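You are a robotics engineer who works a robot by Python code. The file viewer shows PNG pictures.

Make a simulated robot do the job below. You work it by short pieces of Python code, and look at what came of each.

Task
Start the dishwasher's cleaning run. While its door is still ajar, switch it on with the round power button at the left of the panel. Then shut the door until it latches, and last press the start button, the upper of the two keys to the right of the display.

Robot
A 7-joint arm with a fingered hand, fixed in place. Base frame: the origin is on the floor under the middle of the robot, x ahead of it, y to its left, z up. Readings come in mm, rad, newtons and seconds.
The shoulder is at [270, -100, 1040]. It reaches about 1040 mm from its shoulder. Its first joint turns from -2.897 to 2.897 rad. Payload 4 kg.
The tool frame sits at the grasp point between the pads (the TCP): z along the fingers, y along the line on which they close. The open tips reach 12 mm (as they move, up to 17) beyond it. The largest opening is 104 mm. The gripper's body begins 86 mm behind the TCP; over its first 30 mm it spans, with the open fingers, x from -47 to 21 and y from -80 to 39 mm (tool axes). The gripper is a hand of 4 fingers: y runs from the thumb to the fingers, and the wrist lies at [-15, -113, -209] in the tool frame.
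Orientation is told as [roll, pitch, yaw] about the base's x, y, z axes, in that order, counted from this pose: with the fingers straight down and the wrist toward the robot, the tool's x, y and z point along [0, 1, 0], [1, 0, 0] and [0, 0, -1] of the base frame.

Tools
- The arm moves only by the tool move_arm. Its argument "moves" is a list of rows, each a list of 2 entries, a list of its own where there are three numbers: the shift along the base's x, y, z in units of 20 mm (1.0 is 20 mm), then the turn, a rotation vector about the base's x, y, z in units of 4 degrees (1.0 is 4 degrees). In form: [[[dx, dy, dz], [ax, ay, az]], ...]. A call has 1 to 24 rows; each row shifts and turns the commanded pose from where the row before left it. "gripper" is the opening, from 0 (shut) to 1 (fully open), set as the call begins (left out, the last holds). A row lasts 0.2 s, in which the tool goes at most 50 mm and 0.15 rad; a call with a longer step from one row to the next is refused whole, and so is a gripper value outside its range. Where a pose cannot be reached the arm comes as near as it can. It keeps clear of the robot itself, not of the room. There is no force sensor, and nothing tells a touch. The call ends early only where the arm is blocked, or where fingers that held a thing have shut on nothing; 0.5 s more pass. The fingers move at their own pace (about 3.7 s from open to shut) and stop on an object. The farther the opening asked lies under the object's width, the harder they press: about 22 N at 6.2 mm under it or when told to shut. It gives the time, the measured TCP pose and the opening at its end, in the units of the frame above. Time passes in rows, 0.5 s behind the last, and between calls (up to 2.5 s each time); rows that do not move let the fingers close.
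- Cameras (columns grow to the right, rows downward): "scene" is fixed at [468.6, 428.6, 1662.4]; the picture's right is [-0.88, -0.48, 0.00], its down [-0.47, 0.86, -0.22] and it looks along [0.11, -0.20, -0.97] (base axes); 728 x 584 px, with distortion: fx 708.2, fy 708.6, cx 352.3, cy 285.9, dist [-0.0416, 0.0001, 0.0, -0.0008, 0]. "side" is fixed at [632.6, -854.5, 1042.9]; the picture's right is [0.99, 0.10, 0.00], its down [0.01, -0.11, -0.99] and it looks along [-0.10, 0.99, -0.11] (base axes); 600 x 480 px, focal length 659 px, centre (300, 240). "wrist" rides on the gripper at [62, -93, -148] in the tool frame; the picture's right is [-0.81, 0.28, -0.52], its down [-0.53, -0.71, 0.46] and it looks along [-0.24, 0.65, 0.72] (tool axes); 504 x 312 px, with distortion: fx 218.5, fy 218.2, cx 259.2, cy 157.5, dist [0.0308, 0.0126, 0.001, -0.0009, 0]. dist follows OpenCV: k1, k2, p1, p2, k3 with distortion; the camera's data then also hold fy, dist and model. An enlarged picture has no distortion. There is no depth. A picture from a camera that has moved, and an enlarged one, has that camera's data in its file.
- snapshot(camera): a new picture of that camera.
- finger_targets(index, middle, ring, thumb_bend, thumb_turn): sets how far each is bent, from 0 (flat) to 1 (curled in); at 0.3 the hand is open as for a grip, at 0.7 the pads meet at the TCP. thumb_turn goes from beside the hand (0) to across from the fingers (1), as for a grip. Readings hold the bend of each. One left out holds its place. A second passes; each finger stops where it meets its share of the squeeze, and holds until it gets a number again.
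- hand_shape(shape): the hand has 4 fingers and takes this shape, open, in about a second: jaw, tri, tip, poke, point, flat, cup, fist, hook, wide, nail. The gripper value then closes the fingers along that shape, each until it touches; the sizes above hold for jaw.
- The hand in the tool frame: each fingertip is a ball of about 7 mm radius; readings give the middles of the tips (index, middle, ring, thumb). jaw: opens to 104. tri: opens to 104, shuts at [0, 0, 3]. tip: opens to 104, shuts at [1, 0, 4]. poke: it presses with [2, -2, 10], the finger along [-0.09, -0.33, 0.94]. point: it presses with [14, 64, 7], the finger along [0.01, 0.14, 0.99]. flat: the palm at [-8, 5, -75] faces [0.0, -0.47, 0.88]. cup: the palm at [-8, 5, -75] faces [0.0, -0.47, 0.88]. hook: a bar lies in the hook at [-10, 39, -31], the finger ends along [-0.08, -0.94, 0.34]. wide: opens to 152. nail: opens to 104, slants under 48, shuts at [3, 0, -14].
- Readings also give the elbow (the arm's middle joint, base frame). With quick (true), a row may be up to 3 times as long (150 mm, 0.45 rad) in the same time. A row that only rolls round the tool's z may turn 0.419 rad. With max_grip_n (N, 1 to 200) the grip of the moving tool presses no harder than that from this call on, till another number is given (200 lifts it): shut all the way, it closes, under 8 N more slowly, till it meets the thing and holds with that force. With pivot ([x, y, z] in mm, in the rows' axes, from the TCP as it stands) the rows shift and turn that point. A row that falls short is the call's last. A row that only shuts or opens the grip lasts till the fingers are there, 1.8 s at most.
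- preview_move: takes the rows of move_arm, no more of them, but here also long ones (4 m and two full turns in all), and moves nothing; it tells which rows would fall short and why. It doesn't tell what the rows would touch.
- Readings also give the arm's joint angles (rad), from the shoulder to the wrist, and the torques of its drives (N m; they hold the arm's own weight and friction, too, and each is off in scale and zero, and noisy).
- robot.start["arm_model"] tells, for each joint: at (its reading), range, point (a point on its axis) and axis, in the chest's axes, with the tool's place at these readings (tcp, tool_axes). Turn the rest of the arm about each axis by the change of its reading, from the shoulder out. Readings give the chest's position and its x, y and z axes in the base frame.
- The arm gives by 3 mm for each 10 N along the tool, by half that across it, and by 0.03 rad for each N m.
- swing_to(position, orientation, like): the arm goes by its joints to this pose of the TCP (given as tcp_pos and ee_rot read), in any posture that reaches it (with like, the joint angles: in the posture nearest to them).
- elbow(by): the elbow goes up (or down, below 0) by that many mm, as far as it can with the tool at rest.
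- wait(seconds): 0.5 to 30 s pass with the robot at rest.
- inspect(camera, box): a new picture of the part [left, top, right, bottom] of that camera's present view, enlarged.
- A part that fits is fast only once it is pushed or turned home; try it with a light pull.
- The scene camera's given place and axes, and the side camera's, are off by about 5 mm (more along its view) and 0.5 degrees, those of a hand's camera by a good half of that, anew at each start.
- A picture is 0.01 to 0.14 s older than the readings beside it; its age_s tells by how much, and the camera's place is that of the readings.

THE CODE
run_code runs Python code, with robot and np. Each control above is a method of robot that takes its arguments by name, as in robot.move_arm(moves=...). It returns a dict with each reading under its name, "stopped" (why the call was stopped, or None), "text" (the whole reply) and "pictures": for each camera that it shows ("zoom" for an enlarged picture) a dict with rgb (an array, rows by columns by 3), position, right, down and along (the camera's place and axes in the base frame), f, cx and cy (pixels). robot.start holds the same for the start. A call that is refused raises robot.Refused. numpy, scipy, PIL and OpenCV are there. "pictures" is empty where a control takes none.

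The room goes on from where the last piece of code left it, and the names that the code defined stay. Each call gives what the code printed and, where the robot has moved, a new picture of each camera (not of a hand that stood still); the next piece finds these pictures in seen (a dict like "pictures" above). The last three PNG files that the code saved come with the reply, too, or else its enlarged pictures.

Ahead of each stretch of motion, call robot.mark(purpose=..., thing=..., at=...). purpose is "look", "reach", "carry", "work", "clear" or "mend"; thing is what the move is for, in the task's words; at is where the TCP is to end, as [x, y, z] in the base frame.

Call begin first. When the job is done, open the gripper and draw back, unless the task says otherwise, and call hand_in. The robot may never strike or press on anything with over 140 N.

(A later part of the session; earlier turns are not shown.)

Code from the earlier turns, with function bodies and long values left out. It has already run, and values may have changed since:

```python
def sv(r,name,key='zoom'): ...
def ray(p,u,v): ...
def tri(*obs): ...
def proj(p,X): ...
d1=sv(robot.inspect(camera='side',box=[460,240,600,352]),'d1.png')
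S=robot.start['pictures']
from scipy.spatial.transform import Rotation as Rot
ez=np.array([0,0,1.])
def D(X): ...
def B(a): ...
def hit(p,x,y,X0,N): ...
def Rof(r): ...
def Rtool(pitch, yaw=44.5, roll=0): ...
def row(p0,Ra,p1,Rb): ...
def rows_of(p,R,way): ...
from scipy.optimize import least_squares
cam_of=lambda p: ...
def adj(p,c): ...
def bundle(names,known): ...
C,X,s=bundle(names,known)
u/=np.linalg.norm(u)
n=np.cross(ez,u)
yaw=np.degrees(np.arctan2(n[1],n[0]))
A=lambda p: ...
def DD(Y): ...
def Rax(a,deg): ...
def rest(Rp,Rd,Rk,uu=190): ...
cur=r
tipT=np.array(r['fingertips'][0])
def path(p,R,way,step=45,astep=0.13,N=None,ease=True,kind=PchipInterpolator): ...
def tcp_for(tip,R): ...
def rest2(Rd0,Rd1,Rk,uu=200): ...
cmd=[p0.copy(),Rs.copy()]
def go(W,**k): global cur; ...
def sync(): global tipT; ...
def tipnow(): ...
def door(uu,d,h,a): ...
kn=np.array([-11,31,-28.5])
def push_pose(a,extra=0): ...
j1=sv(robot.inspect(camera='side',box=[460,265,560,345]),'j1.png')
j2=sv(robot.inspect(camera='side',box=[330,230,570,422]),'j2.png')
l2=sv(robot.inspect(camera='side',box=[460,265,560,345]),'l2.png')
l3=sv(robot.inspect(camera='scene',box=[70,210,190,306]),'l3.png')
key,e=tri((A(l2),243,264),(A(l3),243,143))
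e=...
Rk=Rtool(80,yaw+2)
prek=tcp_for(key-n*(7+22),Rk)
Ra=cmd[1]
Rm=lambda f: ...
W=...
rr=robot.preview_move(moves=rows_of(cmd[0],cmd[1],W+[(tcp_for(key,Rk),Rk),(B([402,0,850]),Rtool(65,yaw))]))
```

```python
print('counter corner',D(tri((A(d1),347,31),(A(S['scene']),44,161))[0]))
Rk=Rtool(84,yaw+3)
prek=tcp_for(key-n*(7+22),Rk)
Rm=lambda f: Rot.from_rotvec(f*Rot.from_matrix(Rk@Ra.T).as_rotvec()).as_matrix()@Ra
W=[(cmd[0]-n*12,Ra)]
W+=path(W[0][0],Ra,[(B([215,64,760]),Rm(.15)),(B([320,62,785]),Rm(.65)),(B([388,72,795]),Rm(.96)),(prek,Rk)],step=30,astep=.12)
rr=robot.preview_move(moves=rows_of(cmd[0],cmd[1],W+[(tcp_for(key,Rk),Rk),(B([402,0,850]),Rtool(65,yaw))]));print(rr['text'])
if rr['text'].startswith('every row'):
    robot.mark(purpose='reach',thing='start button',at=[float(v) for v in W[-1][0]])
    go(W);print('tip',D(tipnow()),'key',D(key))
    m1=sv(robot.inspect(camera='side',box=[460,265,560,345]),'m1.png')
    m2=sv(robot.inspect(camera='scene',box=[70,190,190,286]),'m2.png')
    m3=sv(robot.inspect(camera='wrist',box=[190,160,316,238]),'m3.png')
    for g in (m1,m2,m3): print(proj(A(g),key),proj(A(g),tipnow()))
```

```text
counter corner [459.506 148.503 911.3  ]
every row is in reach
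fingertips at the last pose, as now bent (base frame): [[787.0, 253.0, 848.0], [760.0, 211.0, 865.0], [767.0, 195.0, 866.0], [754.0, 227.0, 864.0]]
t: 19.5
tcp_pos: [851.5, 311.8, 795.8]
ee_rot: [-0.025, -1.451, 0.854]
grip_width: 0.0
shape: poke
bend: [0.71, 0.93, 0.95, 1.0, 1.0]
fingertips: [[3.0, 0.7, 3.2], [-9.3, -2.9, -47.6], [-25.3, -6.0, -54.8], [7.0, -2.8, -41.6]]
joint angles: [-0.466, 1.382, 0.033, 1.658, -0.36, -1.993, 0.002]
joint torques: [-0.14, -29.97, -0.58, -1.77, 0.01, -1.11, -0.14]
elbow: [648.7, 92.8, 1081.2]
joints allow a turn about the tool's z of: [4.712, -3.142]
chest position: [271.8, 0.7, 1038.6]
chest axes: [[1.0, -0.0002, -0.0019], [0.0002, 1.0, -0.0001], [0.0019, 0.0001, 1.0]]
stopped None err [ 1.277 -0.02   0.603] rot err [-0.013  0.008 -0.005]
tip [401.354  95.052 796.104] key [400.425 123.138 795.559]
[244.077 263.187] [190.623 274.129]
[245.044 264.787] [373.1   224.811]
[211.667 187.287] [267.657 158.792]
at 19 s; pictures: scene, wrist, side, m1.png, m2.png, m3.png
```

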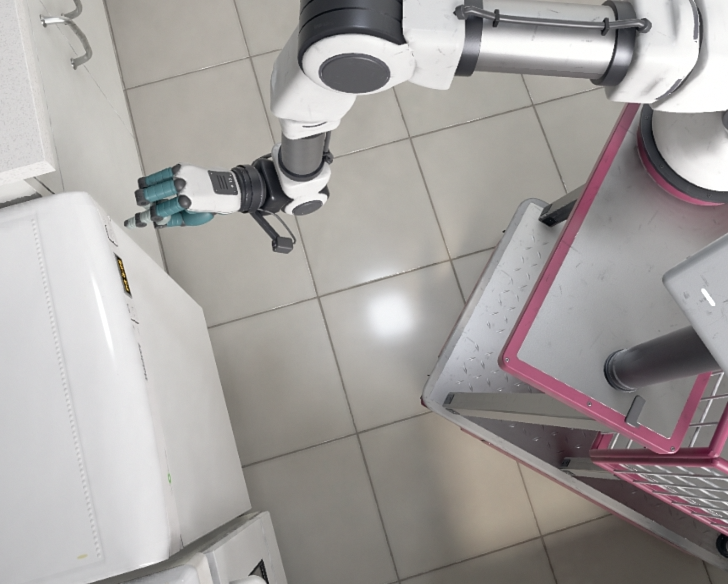

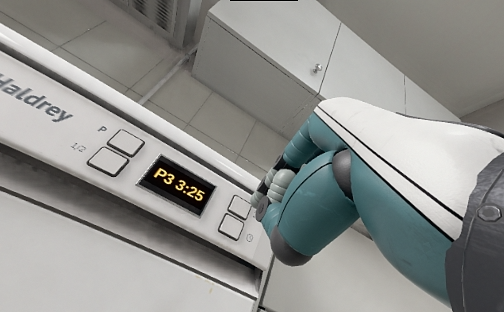

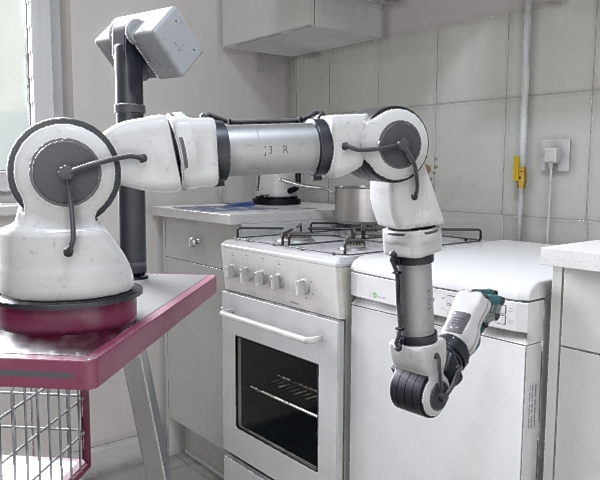

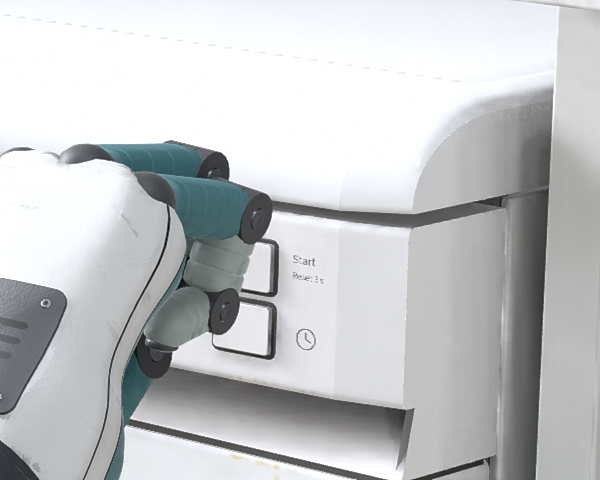

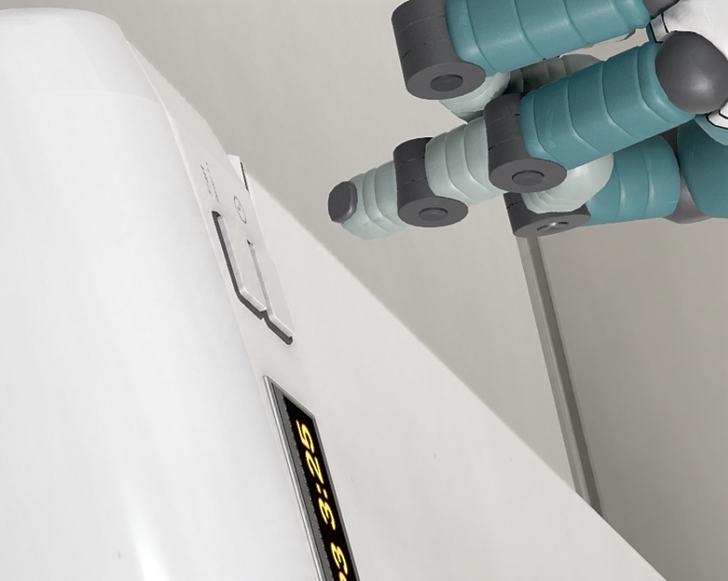

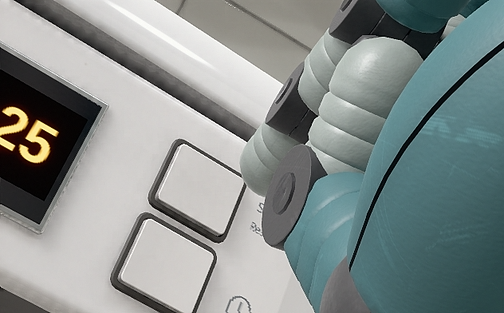

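```python
F={k:tri(*o)[0] for k,o in dict(dTR=[(A(l2),165,228),(A(l3),265,256)],clock=[(A(l2),306,340),(A(l3),239,89)],timer=[(A(l2),241,326),(A(l3),272,170)],dTL=[(A(l2),9,203),(A(l3),331,502)],dBL=[(A(l2),6,299),(A(l3),379,533)]).items()}
F['key']=key
wf=seen['wrist']
def res(d):
    r=[]
    for k,p,a,b,s in (('key',m3,199,187,2),('timer',m3,165,266,2),('dTR',m3,108,106,2),('clock',m3,239,308,2),('dTL',wf,160.5,153.5,1),('dBL',wf,136,184.5,1)):
        r+=list((proj(A(p),F[k]-d)-[a,b])/s)
    r+=list((proj(A(m2),tipnow()+d)-[364,208])/4)
    return np.array(r)
s=least_squares(res,np.zeros(3));dl=s.x;print([dl@u,dl@n,dl[2]],s.fun)
print('tip',D(tipnow()+dl),'key',D(key))
sync();Rk=cmd[1]
aim=key+0.7*ez-dl
W=[(tcp_for(aim-n*(7+g),Rk),Rk) for g in (12,5,1,-2.5,-5,-5.5,0,10,20)]
print(robot.preview_move(moves=rows_of(cmd[0],cmd[1],W))['text'])
```

```text
[np.float64(2.7245216856529715), np.float64(0.6177252730216295), np.float64(1.6261199042045664)] [ 0.5    0.213  0.528 -0.88   0.186 -0.603 -1.216  1.267 -0.617  0.335
 -0.161 -0.421  0.304  0.861]
tip [404.079  95.669 797.73 ] key [400.425 123.138 795.559]
every row is in reach
fingertips at the last pose, as now bent (base frame): [[850.0, 319.0, 793.0], [825.0, 275.0, 795.0], [831.0, 258.0, 792.0], [817.0, 290.0, 794.0]]
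at 19 s; pictures: scene, wrist, side
```

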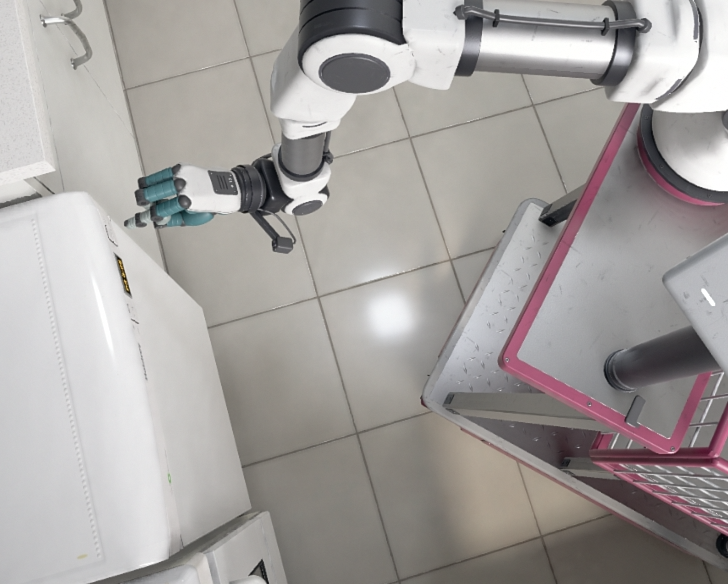

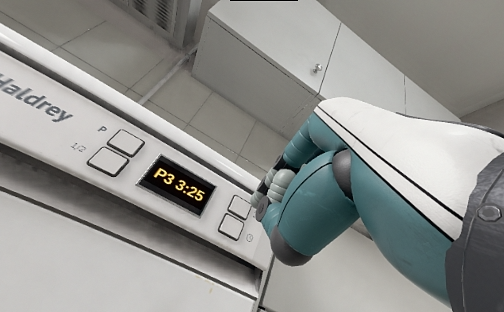

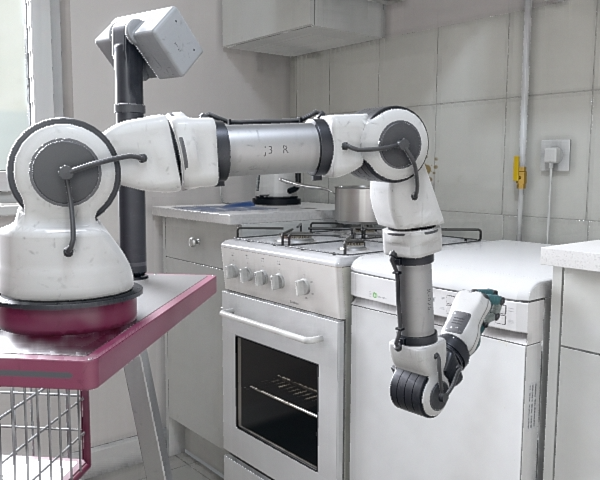

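```python
n0=sv(robot.inspect(camera='wrist',box=[125,140,265,227]),'n0.png')
W=[(tcp_for(aim-n*(7+g),Rk),Rk) for g in (12,5,1,-2.5,-5.5,-6,-6,0,10,20)]
robot.mark(purpose='work',thing='start button',at=[float(v) for v in W[5][0]])
go(W);print('tip',D(tipnow()+dl))
n1=sv(robot.inspect(camera='wrist',box=[125,140,265,227]),'n1.png')
n2=sv(robot.inspect(camera='scene',box=[70,210,190,306]),'n2.png')
```

```text
t: 21.9
tcp_pos: [848.3, 315.0, 791.6]
ee_rot: [-0.015, -1.452, 0.849]
grip_width: 0.0
shape: poke
bend: [0.71, 0.93, 0.95, 1.0, 1.0]
fingertips: [[2.7, 0.0, 2.9], [-9.3, -2.9, -47.6], [-25.3, -6.0, -54.8], [7.0, -2.8, -41.6]]
joint angles: [-0.469, 1.391, 0.038, 1.653, -0.36, -1.993, -0.005]
joint torques: [-0.62, -28.95, -0.92, -2.58, -0.22, -1.35, -0.01]
elbow: [648.0, 94.6, 1077.2]
joints allow a turn about the tool's z of: [4.712, -3.142]
chest position: [271.9, 0.9, 1038.6]
chest axes: [[1.0, 0.0001, -0.0019], [-0.0001, 1.0, -0.0001], [0.0019, 0.0001, 1.0]]
stopped None err [-0.957  0.277 -2.729] rot err [0.002 0.    0.005]
tip [399.859  95.274 792.878]
at 22 s; pictures: scene, wrist, side, n0.png, n1.png, n2.png
```

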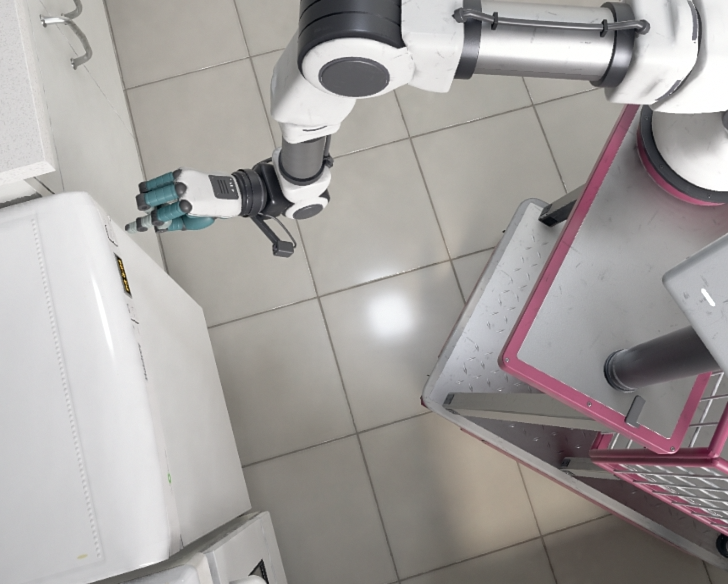

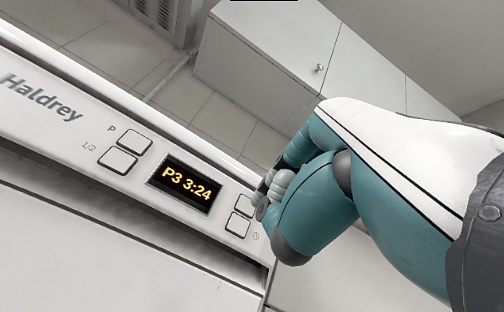

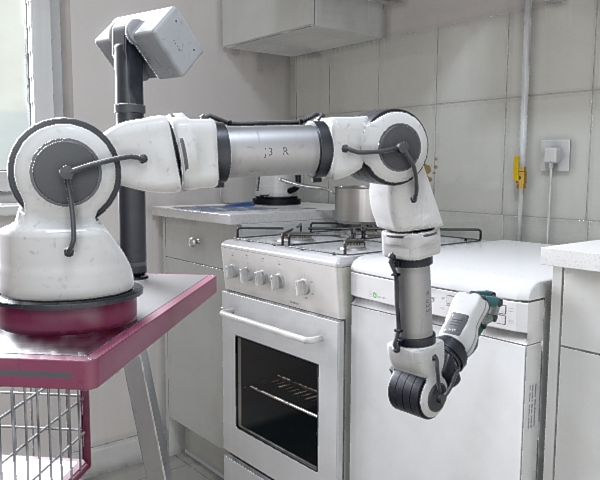

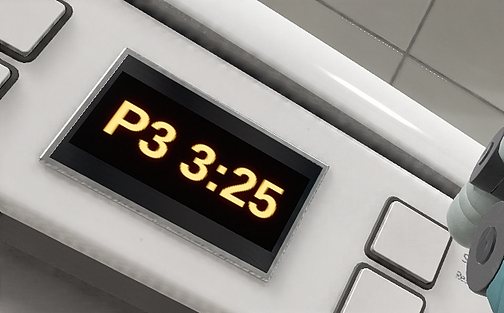

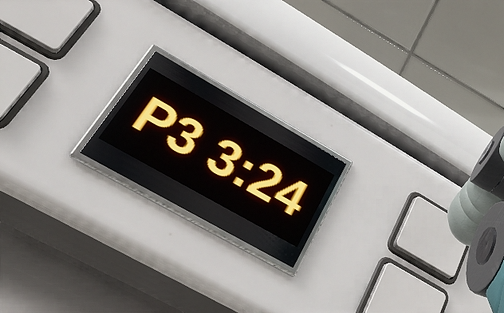

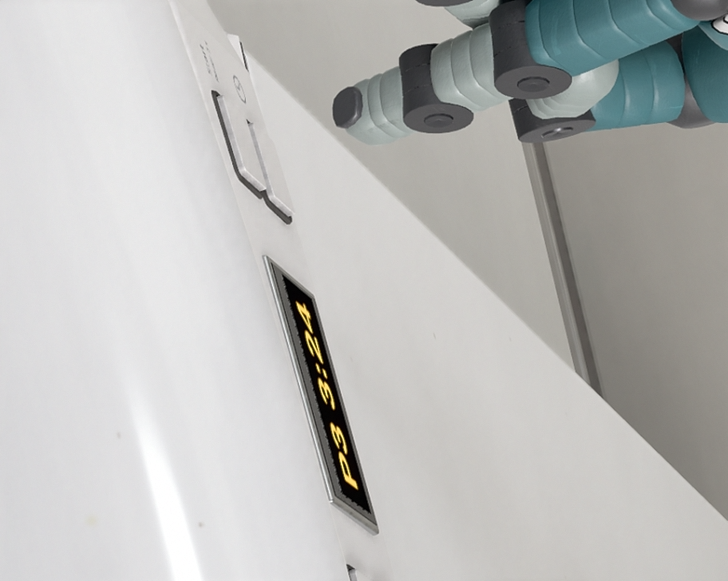

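```python
sync()
W=path(cmd[0],cmd[1],[(B([398,50,805]),Rtool(74,yaw+2)),(B([400,-40,880]),Rtool(50,yaw))],step=38,astep=.13)
rr=robot.preview_move(moves=rows_of(cmd[0],cmd[1],W));print(rr['text'])
if rr['text'].startswith('every row'):
    robot.mark(purpose='clear',thing='dishwasher',at=[float(v) for v in W[-1][0]])
    go(W)
    cur=robot.hand_shape(shape='jaw');print(cur['text'])
    o1=sv(robot.inspect(camera='side',box=[440,265,560,361]),'o1.png')
    o2=sv(robot.inspect(camera='side',box=[510,285,560,325]),'o2.png')
```

```text
every row is in reach
fingertips at the last pose, as now bent (base frame): [[756.0, 226.0, 879.0], [735.0, 189.0, 909.0], [740.0, 172.0, 911.0], [727.0, 204.0, 905.0]]
t: 23.6
tcp_pos: [755.4, 223.1, 881.2]
ee_rot: [-0.001, -0.878, 0.779]
grip_width: 0.0
shape: poke
bend: [0.71, 0.93, 0.95, 1.0, 1.0]
fingertips: [[2.7, 0.0, 2.9], [-9.3, -2.9, -47.6], [-25.3, -6.0, -54.8], [7.0, -2.8, -41.6]]
joint angles: [-0.463, 0.805, -0.042, 2.372, -0.346, -1.569, 0.012]
joint torques: [0.35, -21.95, -0.72, -1.46, -0.18, -1.44, -0.07]
elbow: [571.5, 45.3, 1305.7]
joints allow a turn about the tool's z of: [6.283, -3.491]
chest position: [271.6, 0.6, 1038.6]
chest axes: [[1.0, 0.0, -0.0018], [0.0, 1.0, 0.0001], [0.0018, -0.0001, 1.0]]
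stopped None err [0.664 1.1   1.2  ] rot err [ 0.003 -0.004 -0.004]
t: 24.5
tcp_pos: [754.6, 223.1, 880.0]
ee_rot: [-0.001, -0.878, 0.781]
grip_width: 94.9
shape: jaw
bend: [0.34, 0.33, 0.34, 0.35, 0.98]
fingertips: [[4.7, 50.6, 4.8], [-11.8, 55.7, 4.2], [-27.4, 53.5, 1.5], [1.3, -56.9, 1.7]]
joint angles: [-0.463, 0.805, -0.04, 2.374, -0.346, -1.569, 0.012]
joint torques: [-0.38, -22.97, -1.75, -1.22, -0.02, -1.59, -0.1]
elbow: [571.5, 45.3, 1305.7]
chest position: [271.6, 0.6, 1038.6]
chest axes: [[1.0, 0.0, -0.0018], [0.0, 1.0, 0.0001], [0.0018, -0.0001, 1.0]]
at 25 s; pictures: scene, wrist, side, o1.png, o2.png
```

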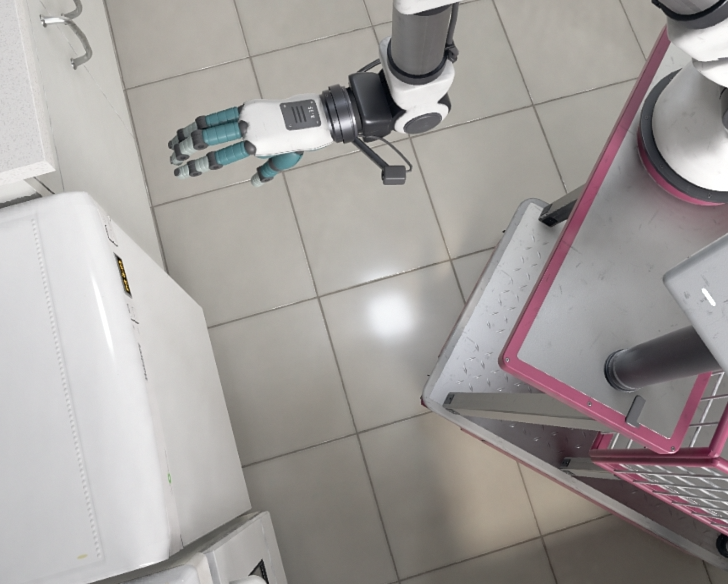

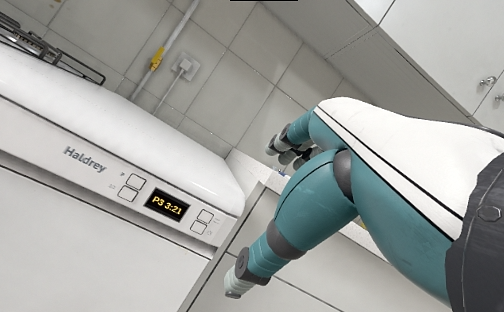

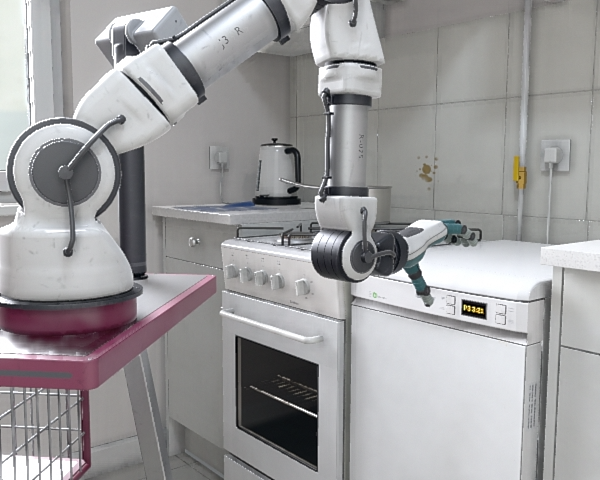

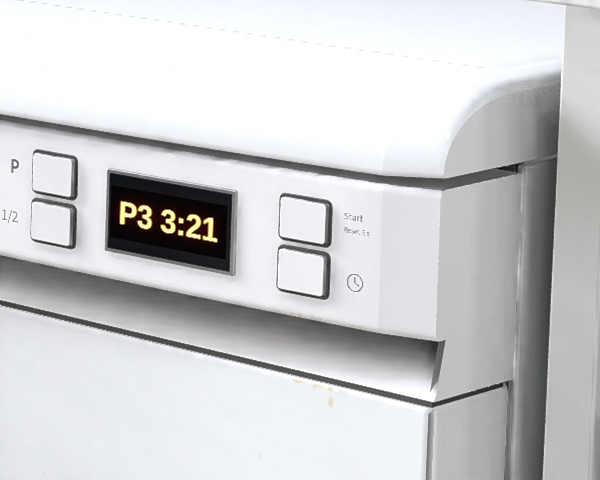

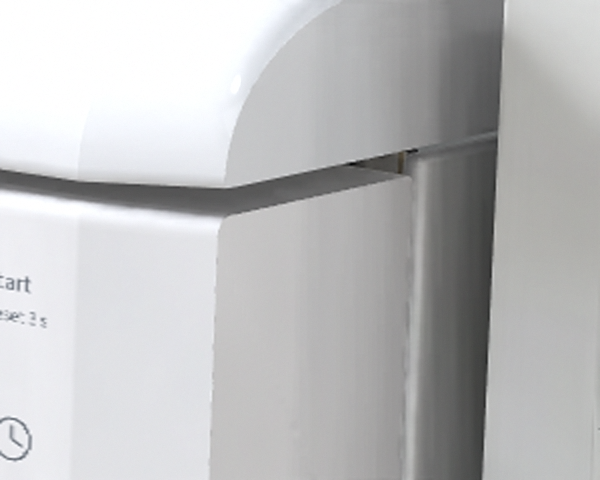

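Request:
hand_in()

```text
Handed in.
```

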